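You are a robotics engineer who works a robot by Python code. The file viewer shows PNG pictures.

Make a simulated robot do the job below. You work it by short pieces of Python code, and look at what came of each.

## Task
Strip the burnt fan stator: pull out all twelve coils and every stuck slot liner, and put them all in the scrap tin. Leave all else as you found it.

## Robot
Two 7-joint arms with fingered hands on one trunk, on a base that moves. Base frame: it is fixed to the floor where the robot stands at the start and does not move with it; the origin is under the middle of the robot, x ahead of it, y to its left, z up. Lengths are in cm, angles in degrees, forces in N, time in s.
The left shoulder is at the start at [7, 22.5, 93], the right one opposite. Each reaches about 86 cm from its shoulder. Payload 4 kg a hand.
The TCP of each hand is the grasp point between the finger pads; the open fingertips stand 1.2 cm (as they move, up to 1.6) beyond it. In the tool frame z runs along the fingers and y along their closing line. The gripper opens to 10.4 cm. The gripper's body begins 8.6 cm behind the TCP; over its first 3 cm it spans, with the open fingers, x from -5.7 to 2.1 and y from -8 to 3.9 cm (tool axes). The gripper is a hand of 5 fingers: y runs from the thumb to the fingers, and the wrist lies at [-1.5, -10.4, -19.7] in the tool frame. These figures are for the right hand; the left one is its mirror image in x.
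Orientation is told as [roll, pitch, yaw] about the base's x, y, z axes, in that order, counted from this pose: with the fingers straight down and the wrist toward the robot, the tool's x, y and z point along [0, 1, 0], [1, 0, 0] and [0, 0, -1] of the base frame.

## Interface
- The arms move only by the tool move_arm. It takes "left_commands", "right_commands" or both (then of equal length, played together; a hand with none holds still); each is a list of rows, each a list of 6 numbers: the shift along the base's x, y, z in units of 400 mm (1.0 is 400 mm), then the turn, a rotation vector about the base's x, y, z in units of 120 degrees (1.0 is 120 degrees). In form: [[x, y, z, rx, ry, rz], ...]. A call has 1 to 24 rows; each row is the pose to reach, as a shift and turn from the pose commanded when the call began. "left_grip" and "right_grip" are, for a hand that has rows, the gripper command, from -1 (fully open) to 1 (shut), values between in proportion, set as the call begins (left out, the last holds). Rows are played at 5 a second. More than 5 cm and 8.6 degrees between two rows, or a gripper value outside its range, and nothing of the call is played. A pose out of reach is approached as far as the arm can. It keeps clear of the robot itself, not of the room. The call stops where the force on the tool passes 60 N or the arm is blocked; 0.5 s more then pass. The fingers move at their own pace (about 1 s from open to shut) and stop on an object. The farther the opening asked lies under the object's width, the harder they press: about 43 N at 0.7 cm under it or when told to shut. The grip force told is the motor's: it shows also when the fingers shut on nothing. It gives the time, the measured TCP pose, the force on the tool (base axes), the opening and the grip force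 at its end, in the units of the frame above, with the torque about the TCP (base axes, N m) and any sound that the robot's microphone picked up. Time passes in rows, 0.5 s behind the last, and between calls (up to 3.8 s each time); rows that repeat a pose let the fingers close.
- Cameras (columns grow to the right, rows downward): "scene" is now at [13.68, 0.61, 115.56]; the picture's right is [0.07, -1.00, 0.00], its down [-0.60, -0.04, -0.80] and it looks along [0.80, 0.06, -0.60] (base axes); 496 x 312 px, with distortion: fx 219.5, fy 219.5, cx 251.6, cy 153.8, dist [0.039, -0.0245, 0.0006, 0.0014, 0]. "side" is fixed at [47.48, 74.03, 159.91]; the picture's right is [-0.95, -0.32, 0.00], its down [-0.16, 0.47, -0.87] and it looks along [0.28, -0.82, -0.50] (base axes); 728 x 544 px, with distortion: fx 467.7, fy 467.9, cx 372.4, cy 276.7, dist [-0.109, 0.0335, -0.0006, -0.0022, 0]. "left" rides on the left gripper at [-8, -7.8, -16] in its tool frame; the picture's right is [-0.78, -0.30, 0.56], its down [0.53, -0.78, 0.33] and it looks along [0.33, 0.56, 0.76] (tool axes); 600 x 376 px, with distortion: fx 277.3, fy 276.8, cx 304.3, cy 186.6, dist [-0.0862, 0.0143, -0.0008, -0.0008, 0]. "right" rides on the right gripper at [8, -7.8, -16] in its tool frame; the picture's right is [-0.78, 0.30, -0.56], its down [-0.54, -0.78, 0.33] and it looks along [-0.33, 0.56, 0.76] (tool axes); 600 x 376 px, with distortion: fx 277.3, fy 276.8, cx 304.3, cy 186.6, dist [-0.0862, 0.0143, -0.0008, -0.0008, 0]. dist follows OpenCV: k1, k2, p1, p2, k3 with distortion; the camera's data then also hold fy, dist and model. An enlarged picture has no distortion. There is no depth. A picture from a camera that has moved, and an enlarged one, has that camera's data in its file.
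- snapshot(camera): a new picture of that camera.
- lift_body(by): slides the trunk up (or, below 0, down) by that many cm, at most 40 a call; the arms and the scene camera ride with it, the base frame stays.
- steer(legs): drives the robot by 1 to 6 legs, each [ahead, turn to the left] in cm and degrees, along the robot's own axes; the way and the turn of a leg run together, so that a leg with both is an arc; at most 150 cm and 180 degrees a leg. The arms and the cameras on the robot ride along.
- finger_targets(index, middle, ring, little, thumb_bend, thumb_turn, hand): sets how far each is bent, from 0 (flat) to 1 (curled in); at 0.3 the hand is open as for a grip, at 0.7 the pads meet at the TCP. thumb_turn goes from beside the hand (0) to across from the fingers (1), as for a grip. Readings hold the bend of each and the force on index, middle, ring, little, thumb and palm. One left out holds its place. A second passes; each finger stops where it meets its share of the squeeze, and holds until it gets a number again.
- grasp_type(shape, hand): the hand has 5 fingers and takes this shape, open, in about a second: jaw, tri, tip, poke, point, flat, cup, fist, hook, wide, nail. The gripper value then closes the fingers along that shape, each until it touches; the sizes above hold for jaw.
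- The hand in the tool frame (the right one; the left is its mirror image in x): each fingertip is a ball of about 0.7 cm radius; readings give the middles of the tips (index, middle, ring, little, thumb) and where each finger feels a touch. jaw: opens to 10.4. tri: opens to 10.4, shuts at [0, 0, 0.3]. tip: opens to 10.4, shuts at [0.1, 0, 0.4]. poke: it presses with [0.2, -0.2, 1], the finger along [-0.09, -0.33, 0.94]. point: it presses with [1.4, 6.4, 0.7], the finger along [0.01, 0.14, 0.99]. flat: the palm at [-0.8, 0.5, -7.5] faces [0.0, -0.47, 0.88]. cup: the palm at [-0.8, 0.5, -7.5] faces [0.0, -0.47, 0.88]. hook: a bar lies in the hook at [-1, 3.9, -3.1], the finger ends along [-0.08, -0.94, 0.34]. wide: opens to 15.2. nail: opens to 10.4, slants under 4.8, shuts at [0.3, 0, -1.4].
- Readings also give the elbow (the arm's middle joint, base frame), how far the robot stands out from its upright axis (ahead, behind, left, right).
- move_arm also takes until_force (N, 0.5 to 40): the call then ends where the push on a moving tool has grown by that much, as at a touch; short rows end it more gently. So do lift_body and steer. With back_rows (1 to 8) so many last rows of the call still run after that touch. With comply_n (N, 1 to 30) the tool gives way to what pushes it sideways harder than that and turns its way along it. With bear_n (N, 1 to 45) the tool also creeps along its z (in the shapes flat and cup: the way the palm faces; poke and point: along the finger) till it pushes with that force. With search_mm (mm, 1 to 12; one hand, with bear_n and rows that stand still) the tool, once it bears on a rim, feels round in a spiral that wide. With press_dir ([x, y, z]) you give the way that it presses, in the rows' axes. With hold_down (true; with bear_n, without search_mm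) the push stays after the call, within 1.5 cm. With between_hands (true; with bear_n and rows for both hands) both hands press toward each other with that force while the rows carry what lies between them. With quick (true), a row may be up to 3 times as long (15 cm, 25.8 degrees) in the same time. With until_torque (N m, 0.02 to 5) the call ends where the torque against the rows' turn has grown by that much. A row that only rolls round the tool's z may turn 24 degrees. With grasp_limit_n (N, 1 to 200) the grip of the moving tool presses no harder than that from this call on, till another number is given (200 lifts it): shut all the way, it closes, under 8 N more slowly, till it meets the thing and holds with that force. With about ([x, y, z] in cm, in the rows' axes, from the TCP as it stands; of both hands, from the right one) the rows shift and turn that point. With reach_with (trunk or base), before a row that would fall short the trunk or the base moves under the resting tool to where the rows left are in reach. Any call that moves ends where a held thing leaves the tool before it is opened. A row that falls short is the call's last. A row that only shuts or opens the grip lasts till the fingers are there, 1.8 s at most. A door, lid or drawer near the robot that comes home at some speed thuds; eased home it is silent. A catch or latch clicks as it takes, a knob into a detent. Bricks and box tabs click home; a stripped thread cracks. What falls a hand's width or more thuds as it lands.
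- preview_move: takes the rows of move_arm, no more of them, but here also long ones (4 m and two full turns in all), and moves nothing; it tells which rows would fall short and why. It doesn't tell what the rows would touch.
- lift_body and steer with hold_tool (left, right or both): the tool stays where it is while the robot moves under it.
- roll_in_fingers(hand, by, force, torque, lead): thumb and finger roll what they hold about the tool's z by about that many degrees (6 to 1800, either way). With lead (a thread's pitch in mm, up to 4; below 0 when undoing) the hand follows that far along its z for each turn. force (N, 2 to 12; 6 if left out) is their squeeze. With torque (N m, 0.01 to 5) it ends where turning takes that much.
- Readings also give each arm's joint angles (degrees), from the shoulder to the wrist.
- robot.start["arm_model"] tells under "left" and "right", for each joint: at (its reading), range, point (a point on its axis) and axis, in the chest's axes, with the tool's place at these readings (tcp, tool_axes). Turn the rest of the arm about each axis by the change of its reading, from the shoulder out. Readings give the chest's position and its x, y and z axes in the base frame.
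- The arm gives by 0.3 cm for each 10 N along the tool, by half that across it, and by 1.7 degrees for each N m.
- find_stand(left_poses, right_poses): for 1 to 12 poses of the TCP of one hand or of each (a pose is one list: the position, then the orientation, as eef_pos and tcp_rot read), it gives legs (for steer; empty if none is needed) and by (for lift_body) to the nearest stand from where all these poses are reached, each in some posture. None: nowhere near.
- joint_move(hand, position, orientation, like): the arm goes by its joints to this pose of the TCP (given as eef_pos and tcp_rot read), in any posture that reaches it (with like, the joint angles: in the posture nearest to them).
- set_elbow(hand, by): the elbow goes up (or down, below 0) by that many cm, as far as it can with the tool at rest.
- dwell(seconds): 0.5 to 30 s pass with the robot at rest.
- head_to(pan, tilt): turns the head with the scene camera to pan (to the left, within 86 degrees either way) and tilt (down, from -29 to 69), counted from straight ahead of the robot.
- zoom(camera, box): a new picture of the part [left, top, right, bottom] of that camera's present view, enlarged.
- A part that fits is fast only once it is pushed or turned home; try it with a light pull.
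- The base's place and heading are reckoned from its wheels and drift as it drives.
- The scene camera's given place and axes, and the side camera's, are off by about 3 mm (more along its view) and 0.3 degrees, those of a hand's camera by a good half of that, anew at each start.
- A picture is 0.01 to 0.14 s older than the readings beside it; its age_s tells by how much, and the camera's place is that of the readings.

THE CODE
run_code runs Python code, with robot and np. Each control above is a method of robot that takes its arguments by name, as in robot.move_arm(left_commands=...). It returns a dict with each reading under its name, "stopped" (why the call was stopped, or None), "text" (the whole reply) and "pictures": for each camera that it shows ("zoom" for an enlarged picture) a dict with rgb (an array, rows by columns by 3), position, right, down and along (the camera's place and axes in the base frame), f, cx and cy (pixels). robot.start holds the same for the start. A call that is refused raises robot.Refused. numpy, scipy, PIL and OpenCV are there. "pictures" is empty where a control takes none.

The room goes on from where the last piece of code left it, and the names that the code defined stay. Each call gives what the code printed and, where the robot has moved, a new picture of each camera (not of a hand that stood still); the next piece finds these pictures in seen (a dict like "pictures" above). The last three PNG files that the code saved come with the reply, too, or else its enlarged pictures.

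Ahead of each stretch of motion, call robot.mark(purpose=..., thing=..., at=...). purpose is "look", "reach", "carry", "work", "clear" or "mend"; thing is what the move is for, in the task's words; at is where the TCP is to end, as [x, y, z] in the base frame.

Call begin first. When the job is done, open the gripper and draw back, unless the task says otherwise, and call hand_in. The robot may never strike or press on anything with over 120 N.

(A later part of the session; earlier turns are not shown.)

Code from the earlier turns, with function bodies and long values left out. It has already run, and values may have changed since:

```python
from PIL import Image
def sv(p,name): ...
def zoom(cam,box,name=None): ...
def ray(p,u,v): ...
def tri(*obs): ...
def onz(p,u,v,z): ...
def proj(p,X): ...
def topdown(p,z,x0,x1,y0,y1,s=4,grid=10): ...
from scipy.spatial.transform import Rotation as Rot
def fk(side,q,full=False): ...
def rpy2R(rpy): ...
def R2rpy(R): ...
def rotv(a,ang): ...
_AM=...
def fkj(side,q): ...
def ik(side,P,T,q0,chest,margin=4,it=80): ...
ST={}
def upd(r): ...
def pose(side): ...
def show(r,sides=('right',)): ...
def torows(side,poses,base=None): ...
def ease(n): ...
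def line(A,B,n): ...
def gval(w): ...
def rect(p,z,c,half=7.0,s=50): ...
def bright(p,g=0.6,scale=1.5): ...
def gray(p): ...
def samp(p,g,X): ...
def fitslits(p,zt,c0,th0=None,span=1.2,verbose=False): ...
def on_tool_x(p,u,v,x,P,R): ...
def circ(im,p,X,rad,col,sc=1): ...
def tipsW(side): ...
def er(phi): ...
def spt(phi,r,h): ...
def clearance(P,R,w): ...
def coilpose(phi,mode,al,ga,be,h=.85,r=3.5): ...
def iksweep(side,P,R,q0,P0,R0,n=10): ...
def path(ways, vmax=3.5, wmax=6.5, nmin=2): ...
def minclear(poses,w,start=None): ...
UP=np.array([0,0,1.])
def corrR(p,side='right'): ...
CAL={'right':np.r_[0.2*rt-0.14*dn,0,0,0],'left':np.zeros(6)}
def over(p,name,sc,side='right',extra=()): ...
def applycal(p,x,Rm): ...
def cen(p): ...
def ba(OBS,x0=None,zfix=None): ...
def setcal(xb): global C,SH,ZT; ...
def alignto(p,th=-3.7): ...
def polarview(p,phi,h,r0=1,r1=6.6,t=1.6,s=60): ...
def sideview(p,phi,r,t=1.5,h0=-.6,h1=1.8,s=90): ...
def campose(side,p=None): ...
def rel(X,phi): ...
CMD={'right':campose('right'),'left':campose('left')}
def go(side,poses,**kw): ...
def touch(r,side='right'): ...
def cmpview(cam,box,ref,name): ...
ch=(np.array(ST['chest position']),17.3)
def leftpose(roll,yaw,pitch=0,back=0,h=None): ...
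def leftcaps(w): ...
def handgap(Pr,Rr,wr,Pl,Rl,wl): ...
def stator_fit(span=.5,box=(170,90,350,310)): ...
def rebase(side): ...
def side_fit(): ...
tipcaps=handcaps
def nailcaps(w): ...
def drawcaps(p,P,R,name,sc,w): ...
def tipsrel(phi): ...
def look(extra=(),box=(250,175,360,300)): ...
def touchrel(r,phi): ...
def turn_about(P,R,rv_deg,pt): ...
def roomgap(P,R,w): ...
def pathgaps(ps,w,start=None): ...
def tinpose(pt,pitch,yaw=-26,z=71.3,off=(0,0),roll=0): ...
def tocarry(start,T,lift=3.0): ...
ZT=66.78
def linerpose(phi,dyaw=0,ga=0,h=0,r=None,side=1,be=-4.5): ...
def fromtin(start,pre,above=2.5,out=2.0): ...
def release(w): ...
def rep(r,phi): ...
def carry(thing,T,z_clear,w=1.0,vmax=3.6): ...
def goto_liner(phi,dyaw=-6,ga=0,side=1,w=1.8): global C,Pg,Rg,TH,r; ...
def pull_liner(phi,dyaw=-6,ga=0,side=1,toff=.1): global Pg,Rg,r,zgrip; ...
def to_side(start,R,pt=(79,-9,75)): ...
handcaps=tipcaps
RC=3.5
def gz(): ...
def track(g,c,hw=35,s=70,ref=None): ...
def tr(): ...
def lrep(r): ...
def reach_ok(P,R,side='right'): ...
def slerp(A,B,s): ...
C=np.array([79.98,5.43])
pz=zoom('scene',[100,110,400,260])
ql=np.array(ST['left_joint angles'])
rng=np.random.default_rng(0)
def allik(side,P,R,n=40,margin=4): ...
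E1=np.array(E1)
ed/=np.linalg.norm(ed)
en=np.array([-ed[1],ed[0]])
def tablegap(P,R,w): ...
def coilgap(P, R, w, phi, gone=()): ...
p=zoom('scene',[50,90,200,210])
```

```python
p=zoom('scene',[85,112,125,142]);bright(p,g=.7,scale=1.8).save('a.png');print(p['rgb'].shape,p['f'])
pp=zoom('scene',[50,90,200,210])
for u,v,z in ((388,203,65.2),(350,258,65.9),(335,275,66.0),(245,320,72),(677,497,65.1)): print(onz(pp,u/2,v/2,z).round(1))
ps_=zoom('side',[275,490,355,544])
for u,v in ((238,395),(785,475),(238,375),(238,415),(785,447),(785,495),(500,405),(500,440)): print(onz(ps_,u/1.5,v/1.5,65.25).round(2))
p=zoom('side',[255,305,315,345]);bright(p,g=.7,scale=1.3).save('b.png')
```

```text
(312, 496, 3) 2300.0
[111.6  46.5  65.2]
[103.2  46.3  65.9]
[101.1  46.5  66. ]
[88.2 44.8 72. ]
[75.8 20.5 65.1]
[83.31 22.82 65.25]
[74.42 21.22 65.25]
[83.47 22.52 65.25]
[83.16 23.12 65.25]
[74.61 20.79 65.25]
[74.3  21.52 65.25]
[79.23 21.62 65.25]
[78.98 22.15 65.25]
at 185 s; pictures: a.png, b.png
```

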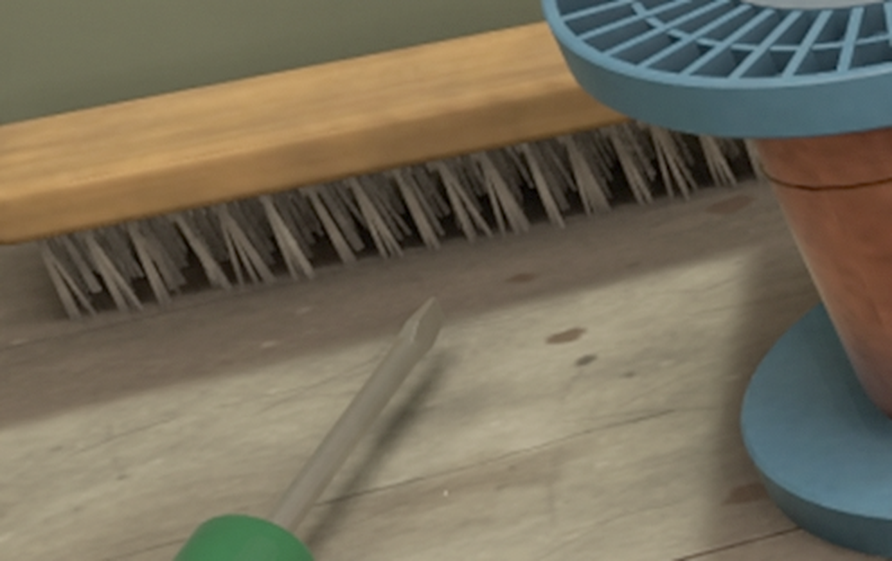

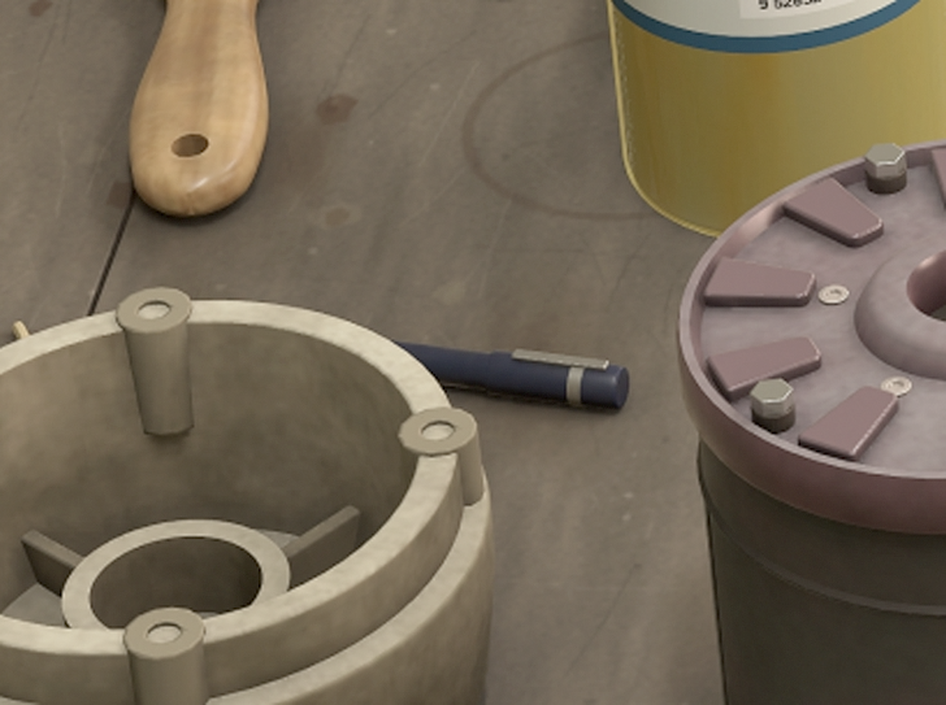

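```python
FD=np.array([.09,-.33,.94]);FD/=np.linalg.norm(FD);PK=np.array([-.2,-.2,1.0])
def pokepose(yaw,h=10.05):
    R0=rpy2R([0,0,yaw]);v=R0@FD;ax=np.cross(v,-UP);R=Rot.from_rotvec(ax/np.linalg.norm(ax)*np.arcsin(np.linalg.norm(ax))).as_matrix()@R0
    return spt(0,0,h)-R@PK,R
al,bl=rebase('left');a,b=rebase('right')
print(al,R2rpy(bl),bl.T@(spt(0,0,6)-al))
for w in (1,3,4.5): print(w,handgap(a,b,.1,al+[0,0,.2],bl,w))
for yaw in (-20,-40,-60,-75):
    P,R=pokepose(yaw)
    q,e,pts=iksweep('left',P+UP*2,R,ql,al,bl,12);print(yaw,P.round(1),R2rpy(R).round(),q.round(),round(e,2),pts[3].round(),(P+R@np.array([1.5,-10.4,-19.7])).round(),(P+R@np.array([-8,-7.8,-16])).round())
```

```text
[78.89627504  2.76451681 72.67124143] [-74.61597685  -0.32750535  -5.07384471] [ 0.62956427  0.84435205 -2.67988943]
1 0.64
3 0.98
4.5 1.39
-20 [80.   5.8 77.8] [ -5. -19. -19.] [ 76.   3. -65.  75.  45. -57.  34.] 0.0 [45. 35. 86.] [66. 14. 93.] [66.  4. 91.]
-40 [80.1  5.7 77.8] [ -5. -19. -39.] [ 74.   2. -57.  65.  69. -54.  -4.] 0.01 [45. 34. 85.] [70. 19. 93.] [66.  9. 91.]
-60 [80.2  5.7 77.8] [ -5. -19. -59.] [ 77.  -6. -48.  43.  87. -66. -41.] 0.01 [46. 30. 87.] [75. 21. 93.] [68. 13. 91.]
-75 [80.2  5.6 77.8] [ -5. -19. -74.] [ 91. -20. -40.   4.  96. -78. -74.] 0.83 [47. 25. 93.] [79. 22. 93.] [71. 16. 91.]
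at 185 s; pictures: none, as the robot has not moved
```

```python
def lshaft(P,R,w):
    S,r_=leftcaps(w);W=P+S@R.T;d=np.hypot(W[:,0]-C[0],W[:,1]-C[1]);h=W[:,2]-ZT
    return round(float((np.hypot(np.maximum(d-.82,0),np.maximum(h-10.05,0))-r_).min()),2)
Pp,Rp=pokepose(-38)
zb=-bl[:,2];zb=np.r_[zb[:2],0];zb/=np.linalg.norm(zb)
ways=[(al,bl),(al+zb*.8+bl[:,1]*.6+UP*.6,bl),(al+zb*4.2+bl[:,1]*.8+UP*3.2,slerp(bl,Rp,.08)),(np.array([80.,9,80.5]),slerp(bl,Rp,.55)),(Pp+UP*3.2,Rp)]
ps=path(ways,vmax=2.2)
for p_,t_ in ps: print(p_.round(1),R2rpy(t_).round(),lshaft(p_,t_,4.2),handgap(a,b,.1,p_,t_,4.2))
print(robot.preview_move(left_commands=torows('left',ps,CMD['left']))['text'][:120])
```

```text
[79.5  3.5 73.2] [-75.  -0.  -5.] 0.39 1.67
[79.8  4.6 74.1] [-74.  -1.  -5.] 1.35 2.84
[80.   6.1 75.1] [-72.  -2.  -6.] 1.22 4.53
[80.1  7.1 76.2] [-69.  -4.  -7.] 1.32 5.75
[80.   7.7 77.3] [-64.  -6.  -8.] 1.75 6.67
[80.   8.3 78.4] [-58.  -9. -10.] 2.51 7.59
[80.   8.7 79.5] [-51. -11. -13.] 3.29 8.42
[80.   8.9 80.2] [-44. -14. -17.] 3.98 8.44
[80.   9.  80.5] [-37. -16. -20.] 4.24 7.91
[80.   8.7 80.7] [-30. -17. -24.] 4.19 7.24
[80.   8.3 80.8] [-24. -18. -27.] 3.96 6.4
[80.   7.6 80.9] [-18. -19. -30.] 3.64 5.6
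[80.  7. 81.] [-13. -19. -33.] 3.29 4.64
[80.   6.3 81. ] [ -9. -19. -35.] 3.0 3.76
[80.1  5.7 81. ] [ -5. -19. -37.] 2.78 3.01
every row is in reach
left fingertips at the last pose, as now bent (base frame): [[79.8, 4.9, 81.3], [80.1, 7.1, 81.5],
at 185 s; pictures: scene, side
```

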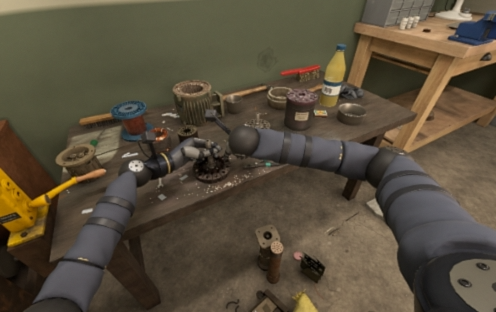

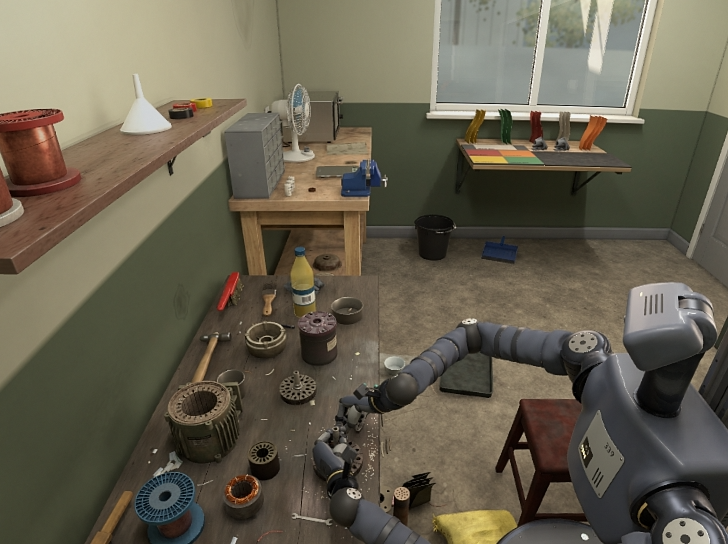

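```python
robot.mark(purpose='mend',thing='stator',at=list(Pp))
r=go('left',[(al,bl)],grip=gval(4.2));lrep(r)
r=go('left',ps);lrep(r)
r=upd(robot.grasp_type(shape='poke',hand='left'));print(r['left_fingertips'],r['left_eef_pos'],r['left_tcp_rot'],r['stopped'])
f,p=stator_fit(box=(140,170,340,376));print(f)
```

```text
187.8 [78.68, 3.1, 72.85] [78.78  3.   72.79] ['left_mean force: [-0.09, -1.23, 0.43]'] [0.0, 0.1, 0.0, 0.0, 0.0, 0.0] 0.1 [[-0.93, 2.83, 0.39], [0.9, 2.88, 0.44], [0.02, -2.88, 0.3]]
191.3 [79.77, 5.9, 81.17] [79.94  6.04 81.15] [0.3, -0.8, -0.2] [0.0, 0.0, 0.1, 0.0, 0.0, 0.1] 0.1 [[-0.93, 2.83, 0.39], [0.9, 2.88, 0.44], [0.02, -2.88, 0.3]]
[[-0.06, 0.48, 0.51], [0.99, -0.41, -4.33], [2.54, -0.68, -5.28], [3.89, -0.87, -5.68], [-1.13, -0.05, -3.79]] [79.77, 5.94, 81.19] [-6.2, -19.2, -36.5] None
(array([80.011,  5.451, -1.461]), 12, 0.004)
at 193 s; pictures: scene, left, side, 852_zoom.png
```

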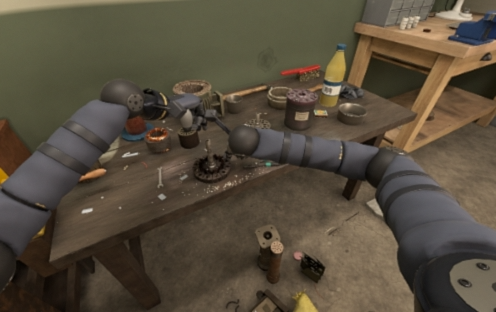

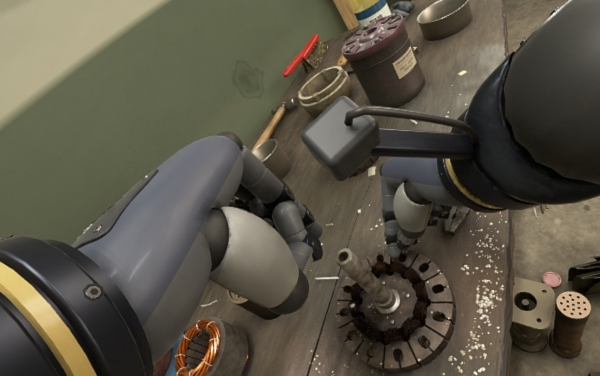

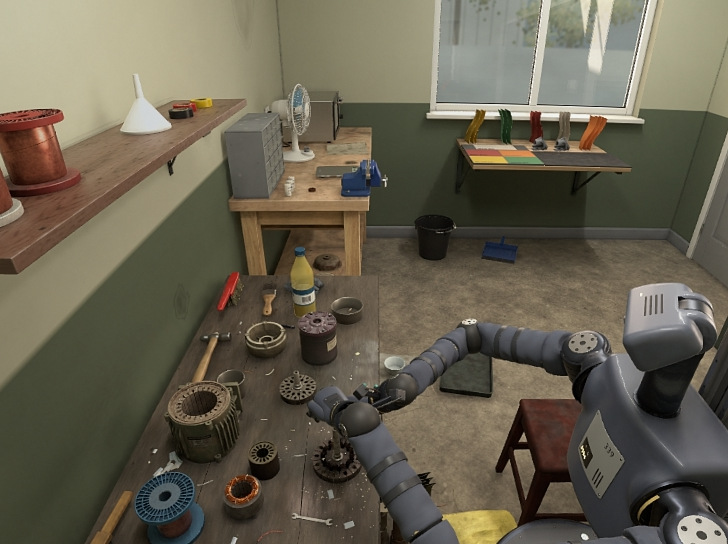

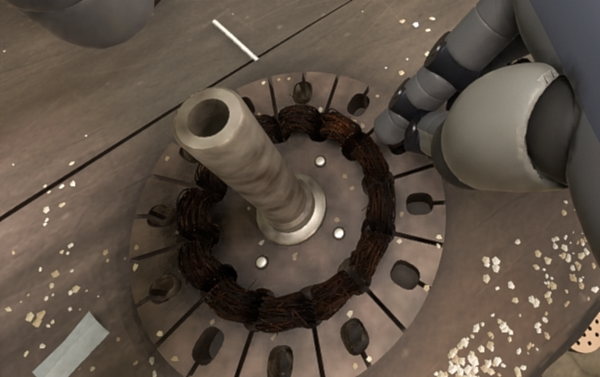

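```python
C=f[0][:2].copy();TH=f[0][2]+15
p=zoom('right',[185,205,315,365]);bright(p,g=.5,scale=2).save('a.png')
p=zoom('left',[330,240,460,376]);bright(p,g=.5,scale=2).save('b.png')
p=zoom('side',[308,430,368,488]);bright(p,g=.5,scale=1.4).save('c.png')
tri_leftcaps=leftcaps
def pokecaps(w=0):
    S,r_,t=tipcaps(.3);S=S.copy();r_=r_.copy()
    pts=[(np.array([.06,.48,.51]),np.array([.25,1.15,-1.35]),.68,.85),(np.array([.25,1.15,-1.35]),np.array([.5,2.3,-3.8]),.85,.95),(np.array([.5,2.3,-3.8]),np.array([1,3.1,-7.9]),.95,1.),
         (np.array([1.13,-.05,-3.79]),np.array([.9,-2.6,-4.]),.77,1.),(np.array([.9,-2.6,-4.]),np.array([.6,-4.,-6.3]),1.,1.2),(np.array([.6,-4.,-6.3]),np.array([.4,-3.6,-7.8]),1.2,1.65),(np.array([.4,-3.6,-7.8]),np.array([.3,-3,-9.2]),1.65,1.3)]
    for i,(a_,b_,ra,rb) in enumerate(pts):
        for j,s in enumerate(np.linspace(0,1,6)): S[i*6+j]=a_+(b_-a_)*s;r_[i*6+j]=ra+(rb-ra)*s
    S[:,0]*=-1;return S,r_
leftcaps=pokecaps
a,b=campose('right');al,bl=campose('left');print(handgap(a,b,.1,al,bl,0))
for lyaw in (-20,-38,-60):
    Pp,Rp=pokepose(lyaw);o=[]
    for k,m,al_,ga in ((150,'i',7,32),(180,'i',7,32),(210,'i',7,32),(240,'t',8,34),(270,'t',8,34),(300,'t',8,34),(330,'t',8,34),(0,'t',8,34)):
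        P,R,yaw=coilpose(TH+k,m,al_,ga,0);o.append((k,handgap(P,R,1.3,Pp,Rp,0),handgap(P+UP*3,R,1.3,Pp,Rp,0)))
    print(lyaw,o)
```

```text
3.19
-20 [(150, 0.05, -0.72), (180, 2.79, 1.2), (210, 2.54, 1.49), (240, -2.48, -4.1), (270, -2.35, -2.32), (300, -0.53, -0.3), (330, 1.48, 1.8), (0, 2.29, 2.01)]
-38 [(150, 2.21, -0.07), (180, 2.64, 1.58), (210, 2.4, 1.36), (240, -2.52, -2.78), (270, -1.48, -1.16), (300, 0.74, 1.11), (330, 2.15, 2.11), (0, 2.45, 1.87)]
-60 [(150, 2.7, 1.64), (180, 2.46, 1.42), (210, 2.28, 1.24), (240, -2.01, -1.64), (270, 0.26, 0.48), (300, 1.87, 2.18), (330, 2.38, 1.93), (0, 2.54, 1.74)]
at 197 s; pictures: a.png, b.png, c.png
```

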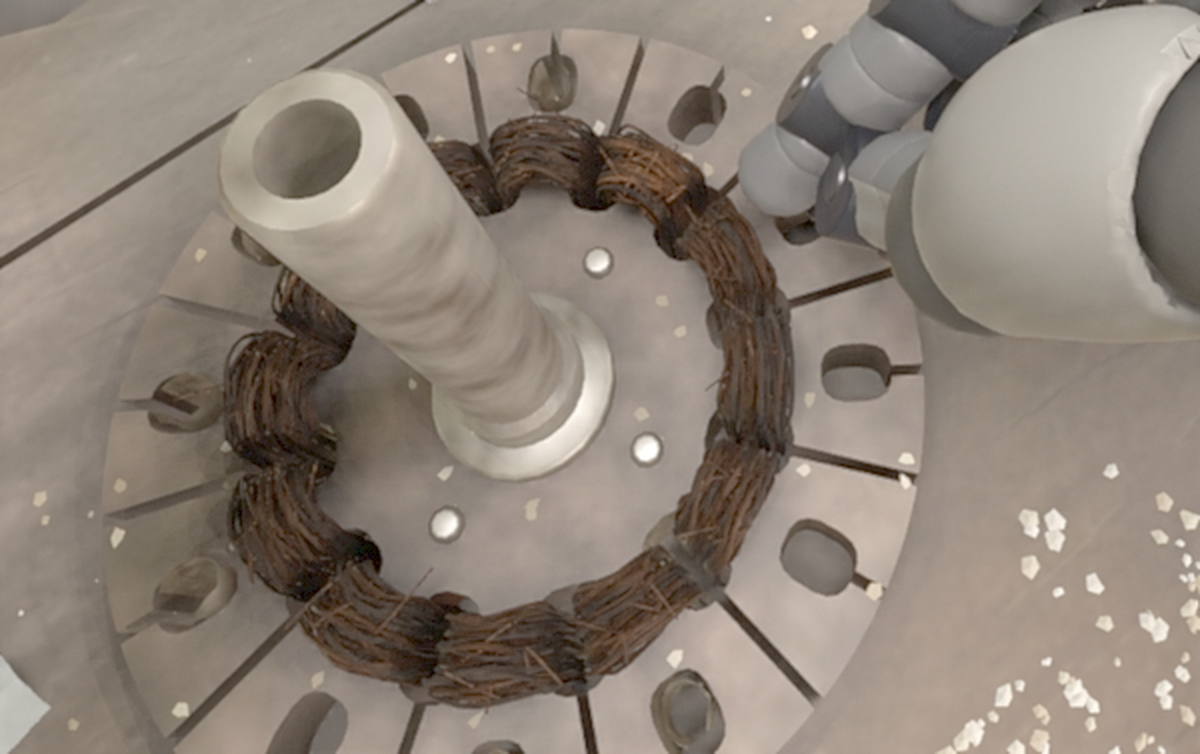

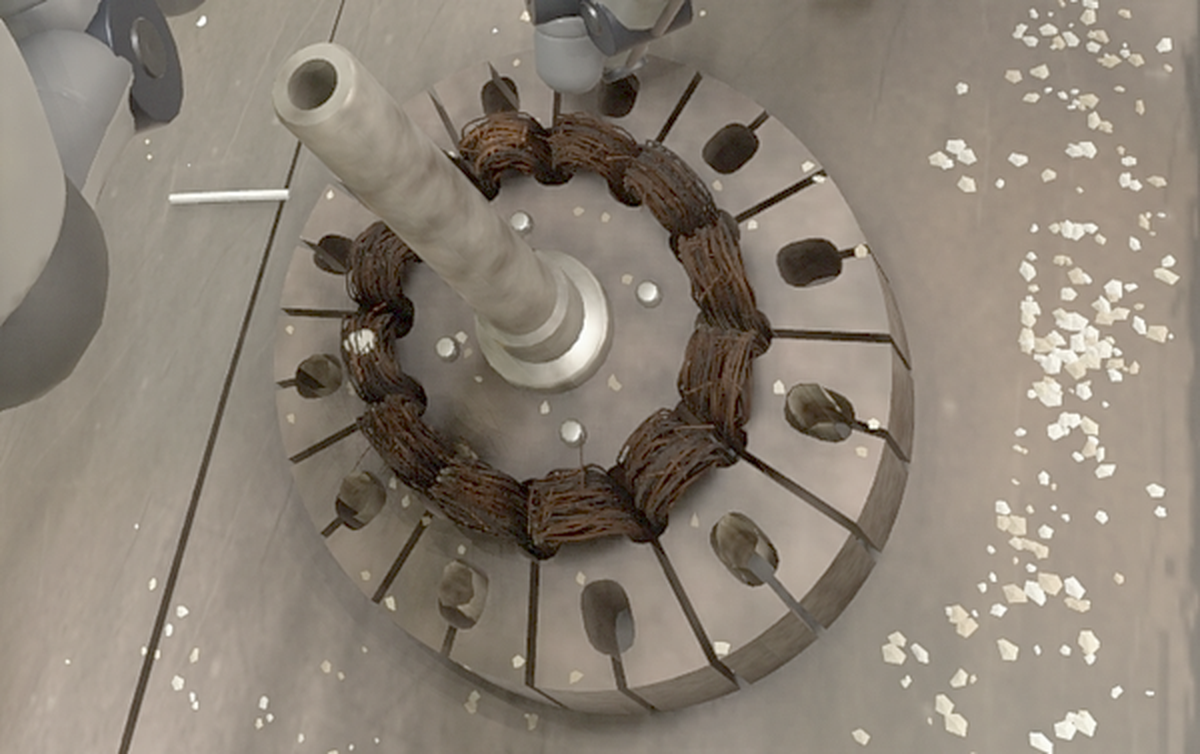

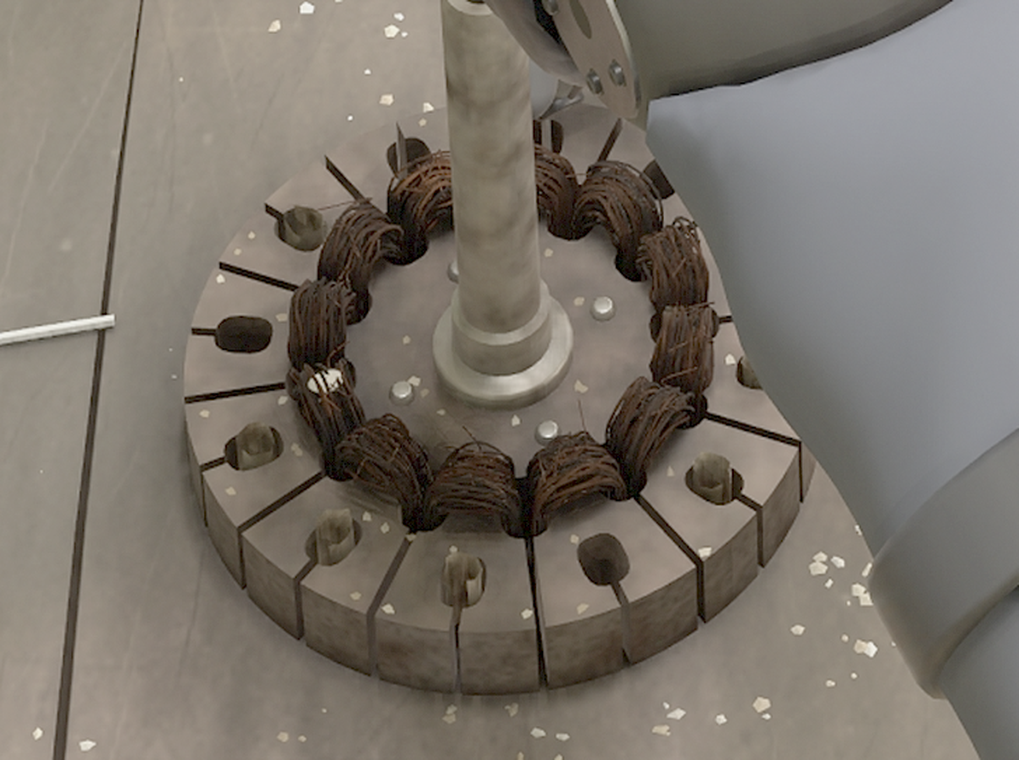

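```python
p=zoom('left',[330,240,460,376]);al,bl=campose('left');print(CAL.keys())
q=applycal(p,CAL['left'],bl) if 'left' in CAL else p
top=onz(q,313/2,85/2,ZT+10.05);print(top,C, fitslits(q,ZT,C,TH-15,.5))
PK=np.array([-.06,.48,.51])+FD*.68
Pp,Rp=pokepose(-55)
q_,e,pts=iksweep('left',Pp,Rp,np.array(ST['left_joint angles']),al,bl,6);print(Pp,q_.round(),e)
```

```text
dict_keys(['right', 'left', 'scene'])
[79.88344429  5.56767262 76.83      ] [80.011  5.451] (array([79.982,  5.552, -1.304]), 10, 0.003)
[79.73566862  6.0155786  77.82550536] [ 75.  -1. -56.  52.  88. -59. -32.] 0.0018045673015838126
at 199 s; pictures: 859_zoom.png
```

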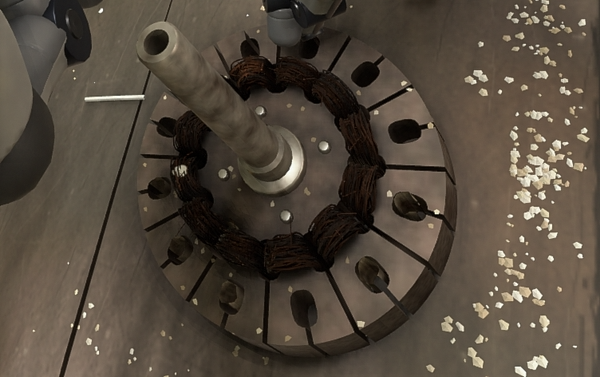

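```python
al,bl=rebase('left')
Pp=Pp+np.r_[np.array([79.93,5.56])-C,0]
robot.mark(purpose='reach',thing='stator',at=list(Pp))
ps=path([(al,bl),(Pp+UP*1.3,Rp),(Pp+UP*.5,Rp)],vmax=1.5)
r=go('left',ps);lrep(r)
al,bl=campose('left');print('tip',al+bl@np.array(r['left_fingertips'][0]))
p=zoom('left',[280,190,370,280]);q=applycal(p,CAL['left'],bl);im=np.array(bright(q,scale=1.6));circ(im,q,al+bl@np.array(r['left_fingertips'][0]),.68,(0,255,0),1.6)
circ(im,q,np.array([79.93,5.56,ZT+10.05]),.04,(255,0,0),1.6);Image.fromarray(im).save('a.png')
p=zoom('right',[180,180,280,280]);bright(p,scale=1.6).save('b.png')
```

```text
202.2 [79.52, 5.93, 78.39] [79.7   6.11 78.38] [0.4, 0.4, 0.6] [0.0, 0.1, 0.1, 0.0, 0.0, 0.1] 0.1 [[-0.17, 0.16, 0.32], [0.92, -0.46, -4.66], [-0.62, -0.29, -4.07]]
tip [79.67622348  5.78928781 78.15450056]
at 203 s; pictures: scene, left, side, a.png, b.png
```

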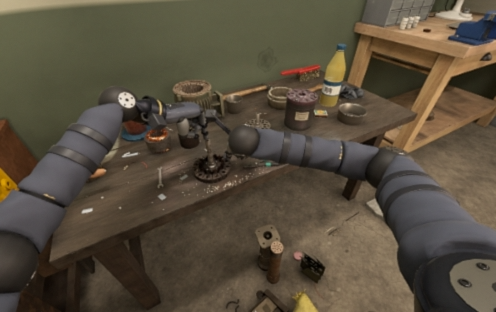

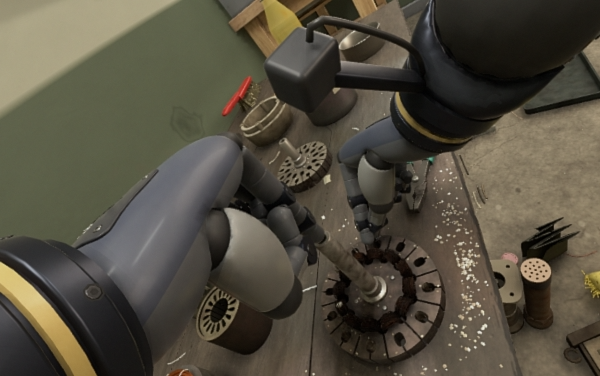

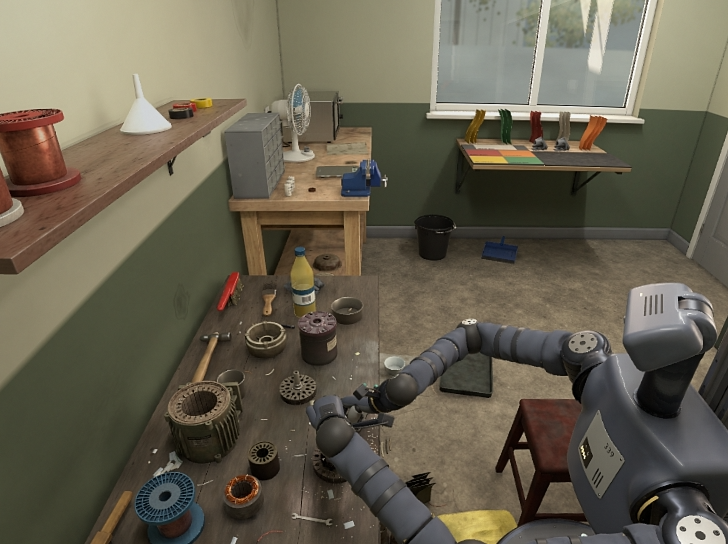

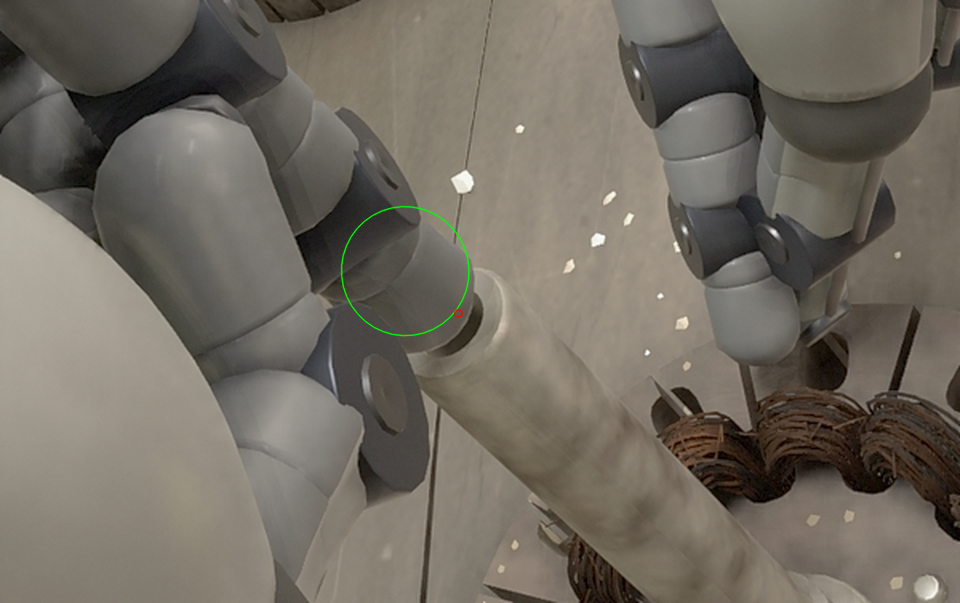

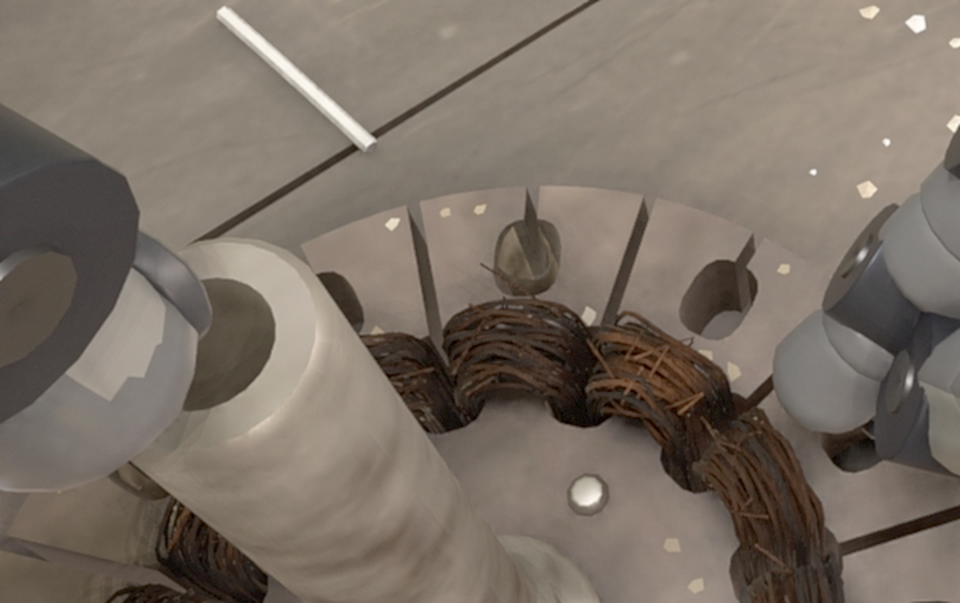

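```python
al,bl=rebase('left');d=np.array([.22,-.2,0])
robot.mark(purpose='work',thing='stator',at=list(al+d-UP*.7))
r=go('left',[(al+d-UP*.15,bl),(al+d-UP*.5,bl),(al+d-UP*.8,bl)]);lrep(r)
al,bl=rebase('left')
r=go('left',[(al,bl)]*6,bear_n=32,press_dir=[0,0,-1],hold_down=True);lrep(r);print(touch(r,'left'),r['left_wrist_force'],r['left_ft_torque'])
al,bl=campose('left');print('tip',al+bl@np.array(r['left_fingertips'][0]))
p=zoom('left',[280,190,370,280]);bright(p,scale=1.6).save('a.png')
p=zoom('right',[150,170,270,290]);bright(p,scale=1.6).save('b.png')
```

```text
205.9 [79.85, 5.75, 77.79] [79.94  5.83 77.64] [0.2, -0.4, -0.1] [0.2, 0.0, 0.1, 0.0, 0.0, 0.0] 0.0 [[-0.17, 0.16, 0.32], [0.92, -0.46, -4.66], [-0.62, -0.29, -4.07]]
207.7 [79.72, 5.87, 77.66] [79.85  5.86 77.57] ['left_mean force: [0.07, 2.88, 20.94]'] [30.8, 0.1, 0.1, 0.0, 0.0, 0.1] 0.0 [[-0.17, 0.16, 0.32], [0.92, -0.46, -4.66], [-0.62, -0.29, -4.07]]
['left_mean force: [0.07, 2.88, 20.94]', 'left_touch: [[-0.18, 0.39, 1.12], -, -, -, -]', 'right_mean force: [-0.04, 0.07, 0.04]'] [0.4, 3.6, 30.8] [-0.21, -0.08, -0.02]
tip [79.84911336  5.53508738 77.34114207]
at 208 s; pictures: scene, right, left, side, a.png, b.png
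```

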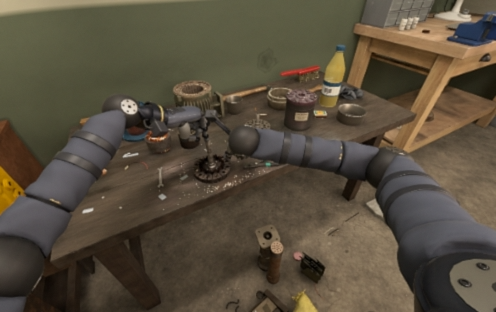

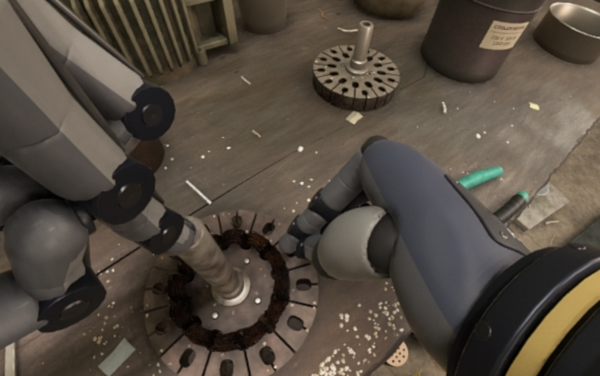

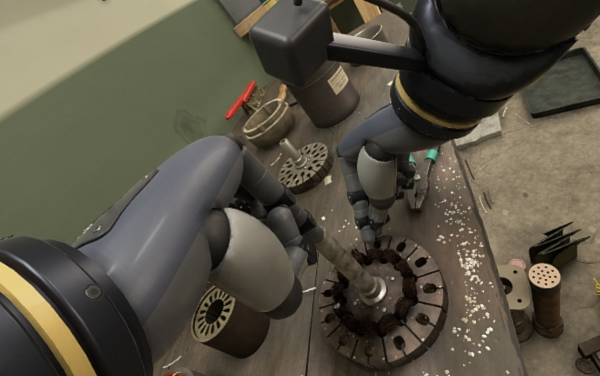

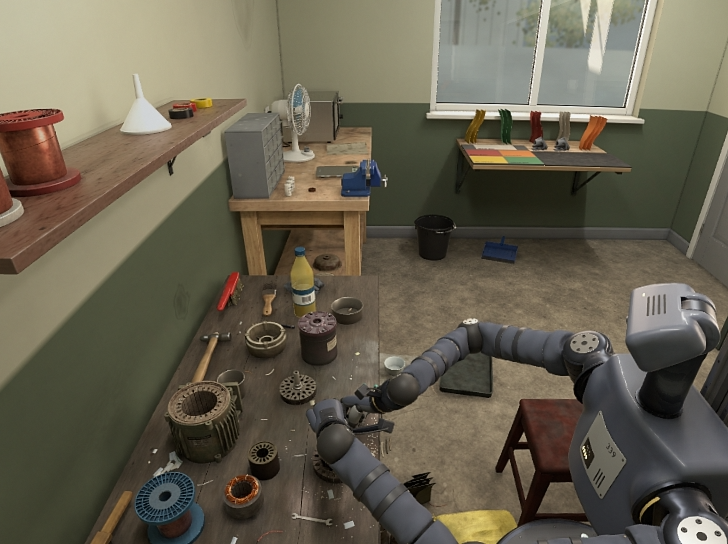

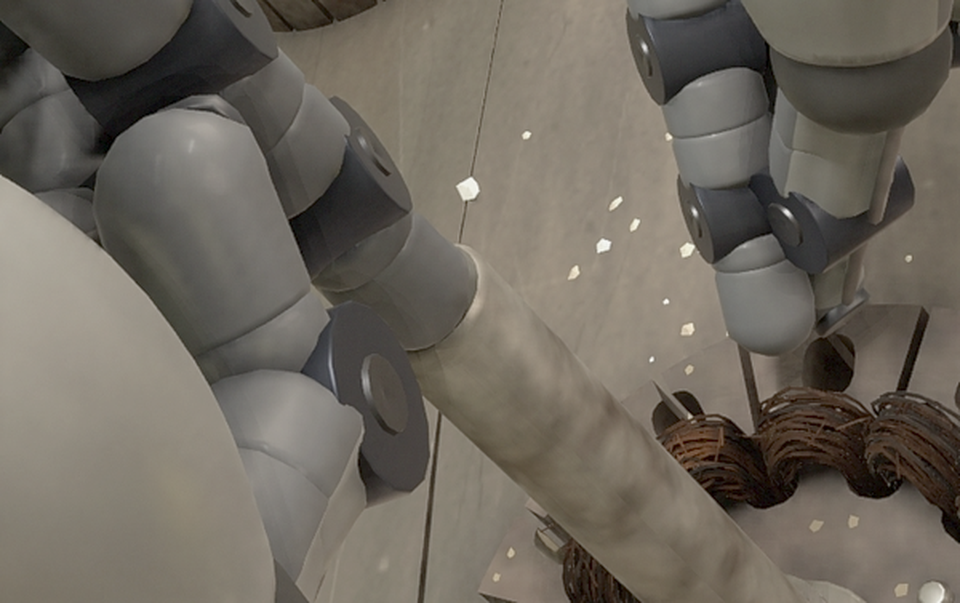

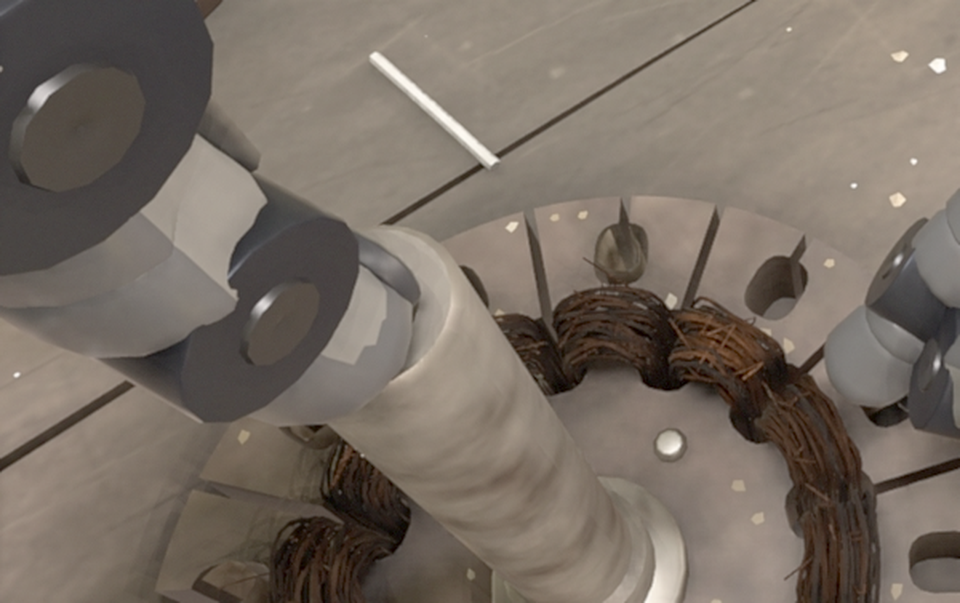

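```python
NM=np.array([.3,-.09,-1.55])
def hookpose(phi,mode,al,ga,be,t0=0,h=.88,r=3.5):
    yaw=phi+180-al if mode=='i' else phi+al
    yaw=(yaw+180)%360-180;R=rpy2R([ga,be,yaw])
    sg=1 if mode=='i' else -1      # side of the inner finger
    return spt(phi,r,h)+er(phi+90)*t0*sg-R@NM,R,yaw
def shaftgap(P,R,w):
    S,r_,tag=handcaps(w);W=P+S@R.T;d=np.hypot(W[:,0]-C[0],W[:,1]-C[1]);h=W[:,2]-ZT
    g=np.minimum(np.hypot(np.maximum(d-.82,0),np.maximum(h-10.05,0)),np.hypot(np.maximum(d-.95,0),np.maximum(h-1.3,0)))-r_
    return round(float(g.min()),2),int(tag[g.argmin()])
handcaps=nailcaps
Lp=campose('left')
for mode,f_ in (('i',TH+210),('t',TH+300)):
    for al in (20,25,30,35):
        for ga in (0,8,16):
            for t0 in (0,.3):
                be=-6 if mode=='i' else 3
                P,R,yaw=hookpose(f_,mode,al,ga,be,t0)
                S,_,_=handcaps(.65)
                g1,g2=shaftgap(P,R,1.7),shaftgap(P,R,.65)
                if min(g1[0],g2[0])>-.25: print(mode,al,ga,t0,round(yaw),g1,g2,coilgap(P,R,1.7,f_)[0],handgap(P,R,1.7,*Lp,0),handgap(P+UP*3,R,1,*Lp,0),rel(P+R@S[0],f_),rel(P+R@S[18],f_))
```

```text
i 25 8 0.3 19 (-0.03, 0) (-0.02, 0) (-0.03, 1, 0) 1.09 0.04 [2.69 0.67 0.92] [ 4.31 -0.07  0.84]
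i 25 16 0.3 19 (0.0, 0) (0.01, 0) (-0.02, 1, 0) 1.8 0.88 [2.69 0.66 0.92] [ 4.31 -0.06  0.84]
i 30 8 0 14 (-0.03, 0) (-0.03, 0) (0.02, 1, 0) 1.09 0.04 [2.73 0.44 0.92] [ 4.27 -0.44  0.84]
i 30 8 0.3 14 (0.23, 0) (0.21, 0) (-0.13, 1, 0) 1.2 0.2 [2.73 0.74 0.92] [ 4.27 -0.14  0.84]
i 30 16 0 14 (0.0, 0) (0.01, 0) (0.02, 1, 8) 1.81 0.89 [2.73 0.43 0.92] [ 4.27 -0.43  0.84]
i 30 16 0.3 14 (0.26, 0) (0.24, 0) (-0.13, 1, 0) 1.96 1.11 [2.73 0.73 0.92] [ 4.27 -0.13  0.84]
i 35 8 0 9 (0.23, 0) (0.21, 0) (-0.09, 1, 0) 1.2 0.2 [2.77 0.5  0.92] [ 4.23 -0.5   0.84]
i 35 8 0.3 9 (0.48, 16) (0.44, 0) (-0.24, 1, 0) 1.32 0.36 [2.77 0.8  0.92] [ 4.23 -0.2   0.84]
i 35 16 0 9 (0.26, 0) (0.24, 0) (-0.08, 1, 0) 1.96 1.11 [2.77 0.5  0.92] [ 4.23 -0.5   0.84]
i 35 16 0.3 9 (0.51, 0) (0.48, 0) (-0.23, 1, 0) 2.11 1.3 [2.77 0.8  0.92] [ 4.23 -0.2   0.84]
t 20 8 0.3 -26 (-0.2, 3) (-0.16, 3) (-0.03, 11, 3) -1.51 -3.17 [4.33 0.01 0.78] [ 2.67 -0.61  0.98]
t 20 16 0.3 -26 (-0.14, 3) (-0.09, 3) (-0.04, 11, 3) -1.43 -2.46 [4.32 0.01 0.79] [ 2.68 -0.61  0.97]
t 25 8 0 -21 (-0.2, 3) (-0.16, 3) (0.02, 11, 3) -1.92 -2.97 [4.3  0.38 0.78] [ 2.7  -0.38  0.98]
t 25 8 0.3 -21 (0.04, 3) (0.07, 3) (-0.13, 11, 3) -2.04 -3.09 [4.3  0.08 0.78] [ 2.7  -0.68  0.98]
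t 25 16 0 -21 (-0.15, 3) (-0.1, 3) (-0.01, 11, 8) -1.3 -2.24 [4.29 0.38 0.79] [ 2.71 -0.38  0.97]
t 25 16 0.3 -21 (0.1, 3) (0.14, 3) (-0.14, 11, 3) -1.16 -2.01 [4.29 0.08 0.79] [ 2.71 -0.68  0.97]
t 30 0 0.3 -16 (-0.19, 6) (-0.19, 6) (-0.23, 11, 3) -2.64 -2.72 [4.26 0.14 0.78] [ 2.74 -0.74  0.98]
t 30 8 0 -16 (0.04, 3) (0.07, 3) (-0.08, 11, 3) -2.26 -3.38 [4.26 0.45 0.78] [ 2.74 -0.45  0.98]
t 30 8 0.3 -16 (0.29, 3) (0.31, 3) (-0.23, 11, 3) -2.23 -3.22 [4.26 0.15 0.78] [ 2.74 -0.75  0.98]
t 30 16 0 -16 (0.1, 3) (0.14, 3) (-0.09, 11, 3) -0.96 -1.72 [4.26 0.45 0.79] [ 2.74 -0.45  0.97]
t 30 16 0.3 -16 (0.35, 3) (0.38, 3) (-0.24, 11, 3) -0.77 -1.46 [4.26 0.15 0.79] [ 2.74 -0.75  0.97]
t 35 0 0 -11 (-0.19, 6) (-0.19, 6) (-0.19, 11, 3) -3.02 -2.69 [4.22 0.51 0.78] [ 2.78 -0.51  0.98]
t 35 0 0.3 -11 (0.08, 6) (0.08, 6) (-0.34, 11, 3) -2.97 -2.63 [4.22 0.21 0.78] [ 2.78 -0.81  0.98]
t 35 8 0 -11 (0.29, 3) (0.31, 3) (-0.19, 11, 3) -2.12 -2.83 [4.22 0.51 0.78] [ 2.78 -0.51  0.98]
t 35 8 0.3 -11 (0.54, 3) (0.55, 3) (-0.34, 11, 3) -1.95 -2.54 [4.22 0.21 0.78] [ 2.78 -0.81  0.98]
t 35 16 0 -11 (0.35, 3) (0.38, 3) (-0.2, 11, 3) -0.58 -1.14 [4.21 0.52 0.79] [ 2.79 -0.52  0.97]
t 35 16 0.3 -11 (0.59, 3) (0.61, 3) (-0.35, 11, 3) -0.39 -0.86 [4.21 0.22 0.79] [ 2.79 -0.82  0.97]
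at 210 s; pictures: none, as the robot has not moved
```

```python
phi=TH+210;E=er(phi);T_=er(phi+90)
P,R,yaw=hookpose(phi,'i',27,12,-6,.2)
a,b=rebase('right')
S1=(np.array([78.,-2.6,71.6]),slerp(b,R,.85))
handcaps=tipcaps
ps=path([(a,b),(a+np.array([-.2,-.8,1.5]),slerp(b,R,.08)),S1],vmax=2.2);print(len(ps),pathgaps(ps,.3),shaftgap(*S1,10.4),handgap(*S1,10.4,*Lp,0),coilgap(*S1,10.4,phi))
handcaps=nailcaps
ps2=path([S1,(P+np.array([0,-2.2,3.0]),R),(P+UP*1.9,R),(P+UP*1.25,R)],vmax=1.3);print(len(ps2),pathgaps(ps2,1.7,S1),[shaftgap(p_,t_,w)[0] for (p_,t_),w in zip(ps2,(9,7,5,3,1.7,1.7,1.7,1.7))])
print(robot.preview_move(right_commands=torows('right',ps+ps2,CMD['right']))['text'][:120])
```

```text
8 {'motor': 21.6, 'bottle': 48.2, 'st2': 13.4, 'tin': 42.3, 'table': 2.3, 'shaft': 3.3, 'left': 3.4} (6.55, 0) 6.54 ((4.94, 2, 0), 6.2, 1)
6 {'motor': 22.5, 'bottle': 49.1, 'st2': 13.7, 'tin': 43.7, 'table': 1.8, 'shaft': 0.1, 'left': 0.7} [5.59, 4.21, 2.75, 1.23, 0.14, 0.11]
every row is in reach
right fingertips at the last pose, as now bent (base frame): [[77.3, 3.0, 67.2], [77.5, 0.8, 71.7]
at 213 s; pictures: scene, side
```

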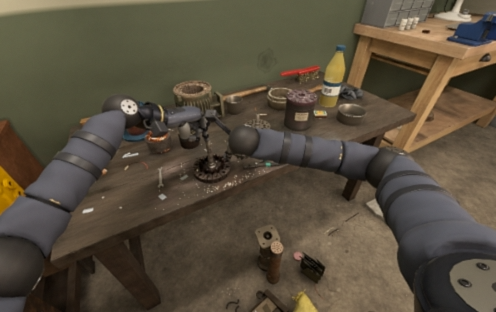

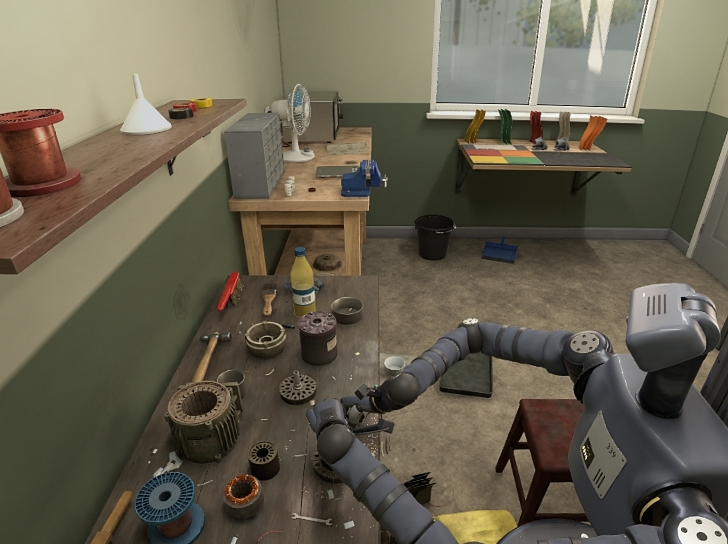

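```python
robot.mark(purpose='reach',thing='coil',at=list(P))
r=go('right',ps);show(r)
r=upd(robot.grasp_type(shape='nail',hand='right'));rebase('right')
ps2=path([CMD['right'],(P+np.array([0,-2.2,3.4]),R),(P+UP*2.1-T_*-.15,R),(P+UP*1.3,R)],vmax=1.0)
r=go('right',ps2+[ps2[-1]],grip=gval(1.75));rep(r,phi);lrep(r);print(r['right_fingertips'][::4])
f,p=stator_fit();print(f)
look([spt(phi,RC,1.15)],box=(235,170,365,300))
```

```text
t 215.5 stopped None
  right [77.85, -2.84, 71.5] [15.3, -6.2, 8.2] F [0.1, -0.5, -0.1] w 0.0 gf 42.6 ff [0.1, 0.0, 0.0, 0.0, 0.1, 0.0]
t 218.9 tcp [77.85, 2.67, 67.42] F(r,t,z) [0.0, -0.4, -0.3] w 1.65 gf 0.1 ff [0.0, 0.1] tips [[2.03, 0.95, 2.07], [4.92, -0.51, 1.97]] touch None [] 
218.9 [79.45, 6.0, 77.5] [79.74  5.94 77.43] [-5.5, 7.6, 30.0] [30.0, 0.0, 0.0, 0.1, 0.0, 0.0] 0.0 [[-0.24, 0.4, 0.36], [0.92, -0.46, -4.66], [-0.62, -0.29, -4.07]]
[[0.3, 1.55, -1.26], [0.35, -1.68, -1.51]]
(array([79.912,  5.501, -1.359]), 7, 0.006)
at 219 s; pictures: scene, right, side, a.png
```

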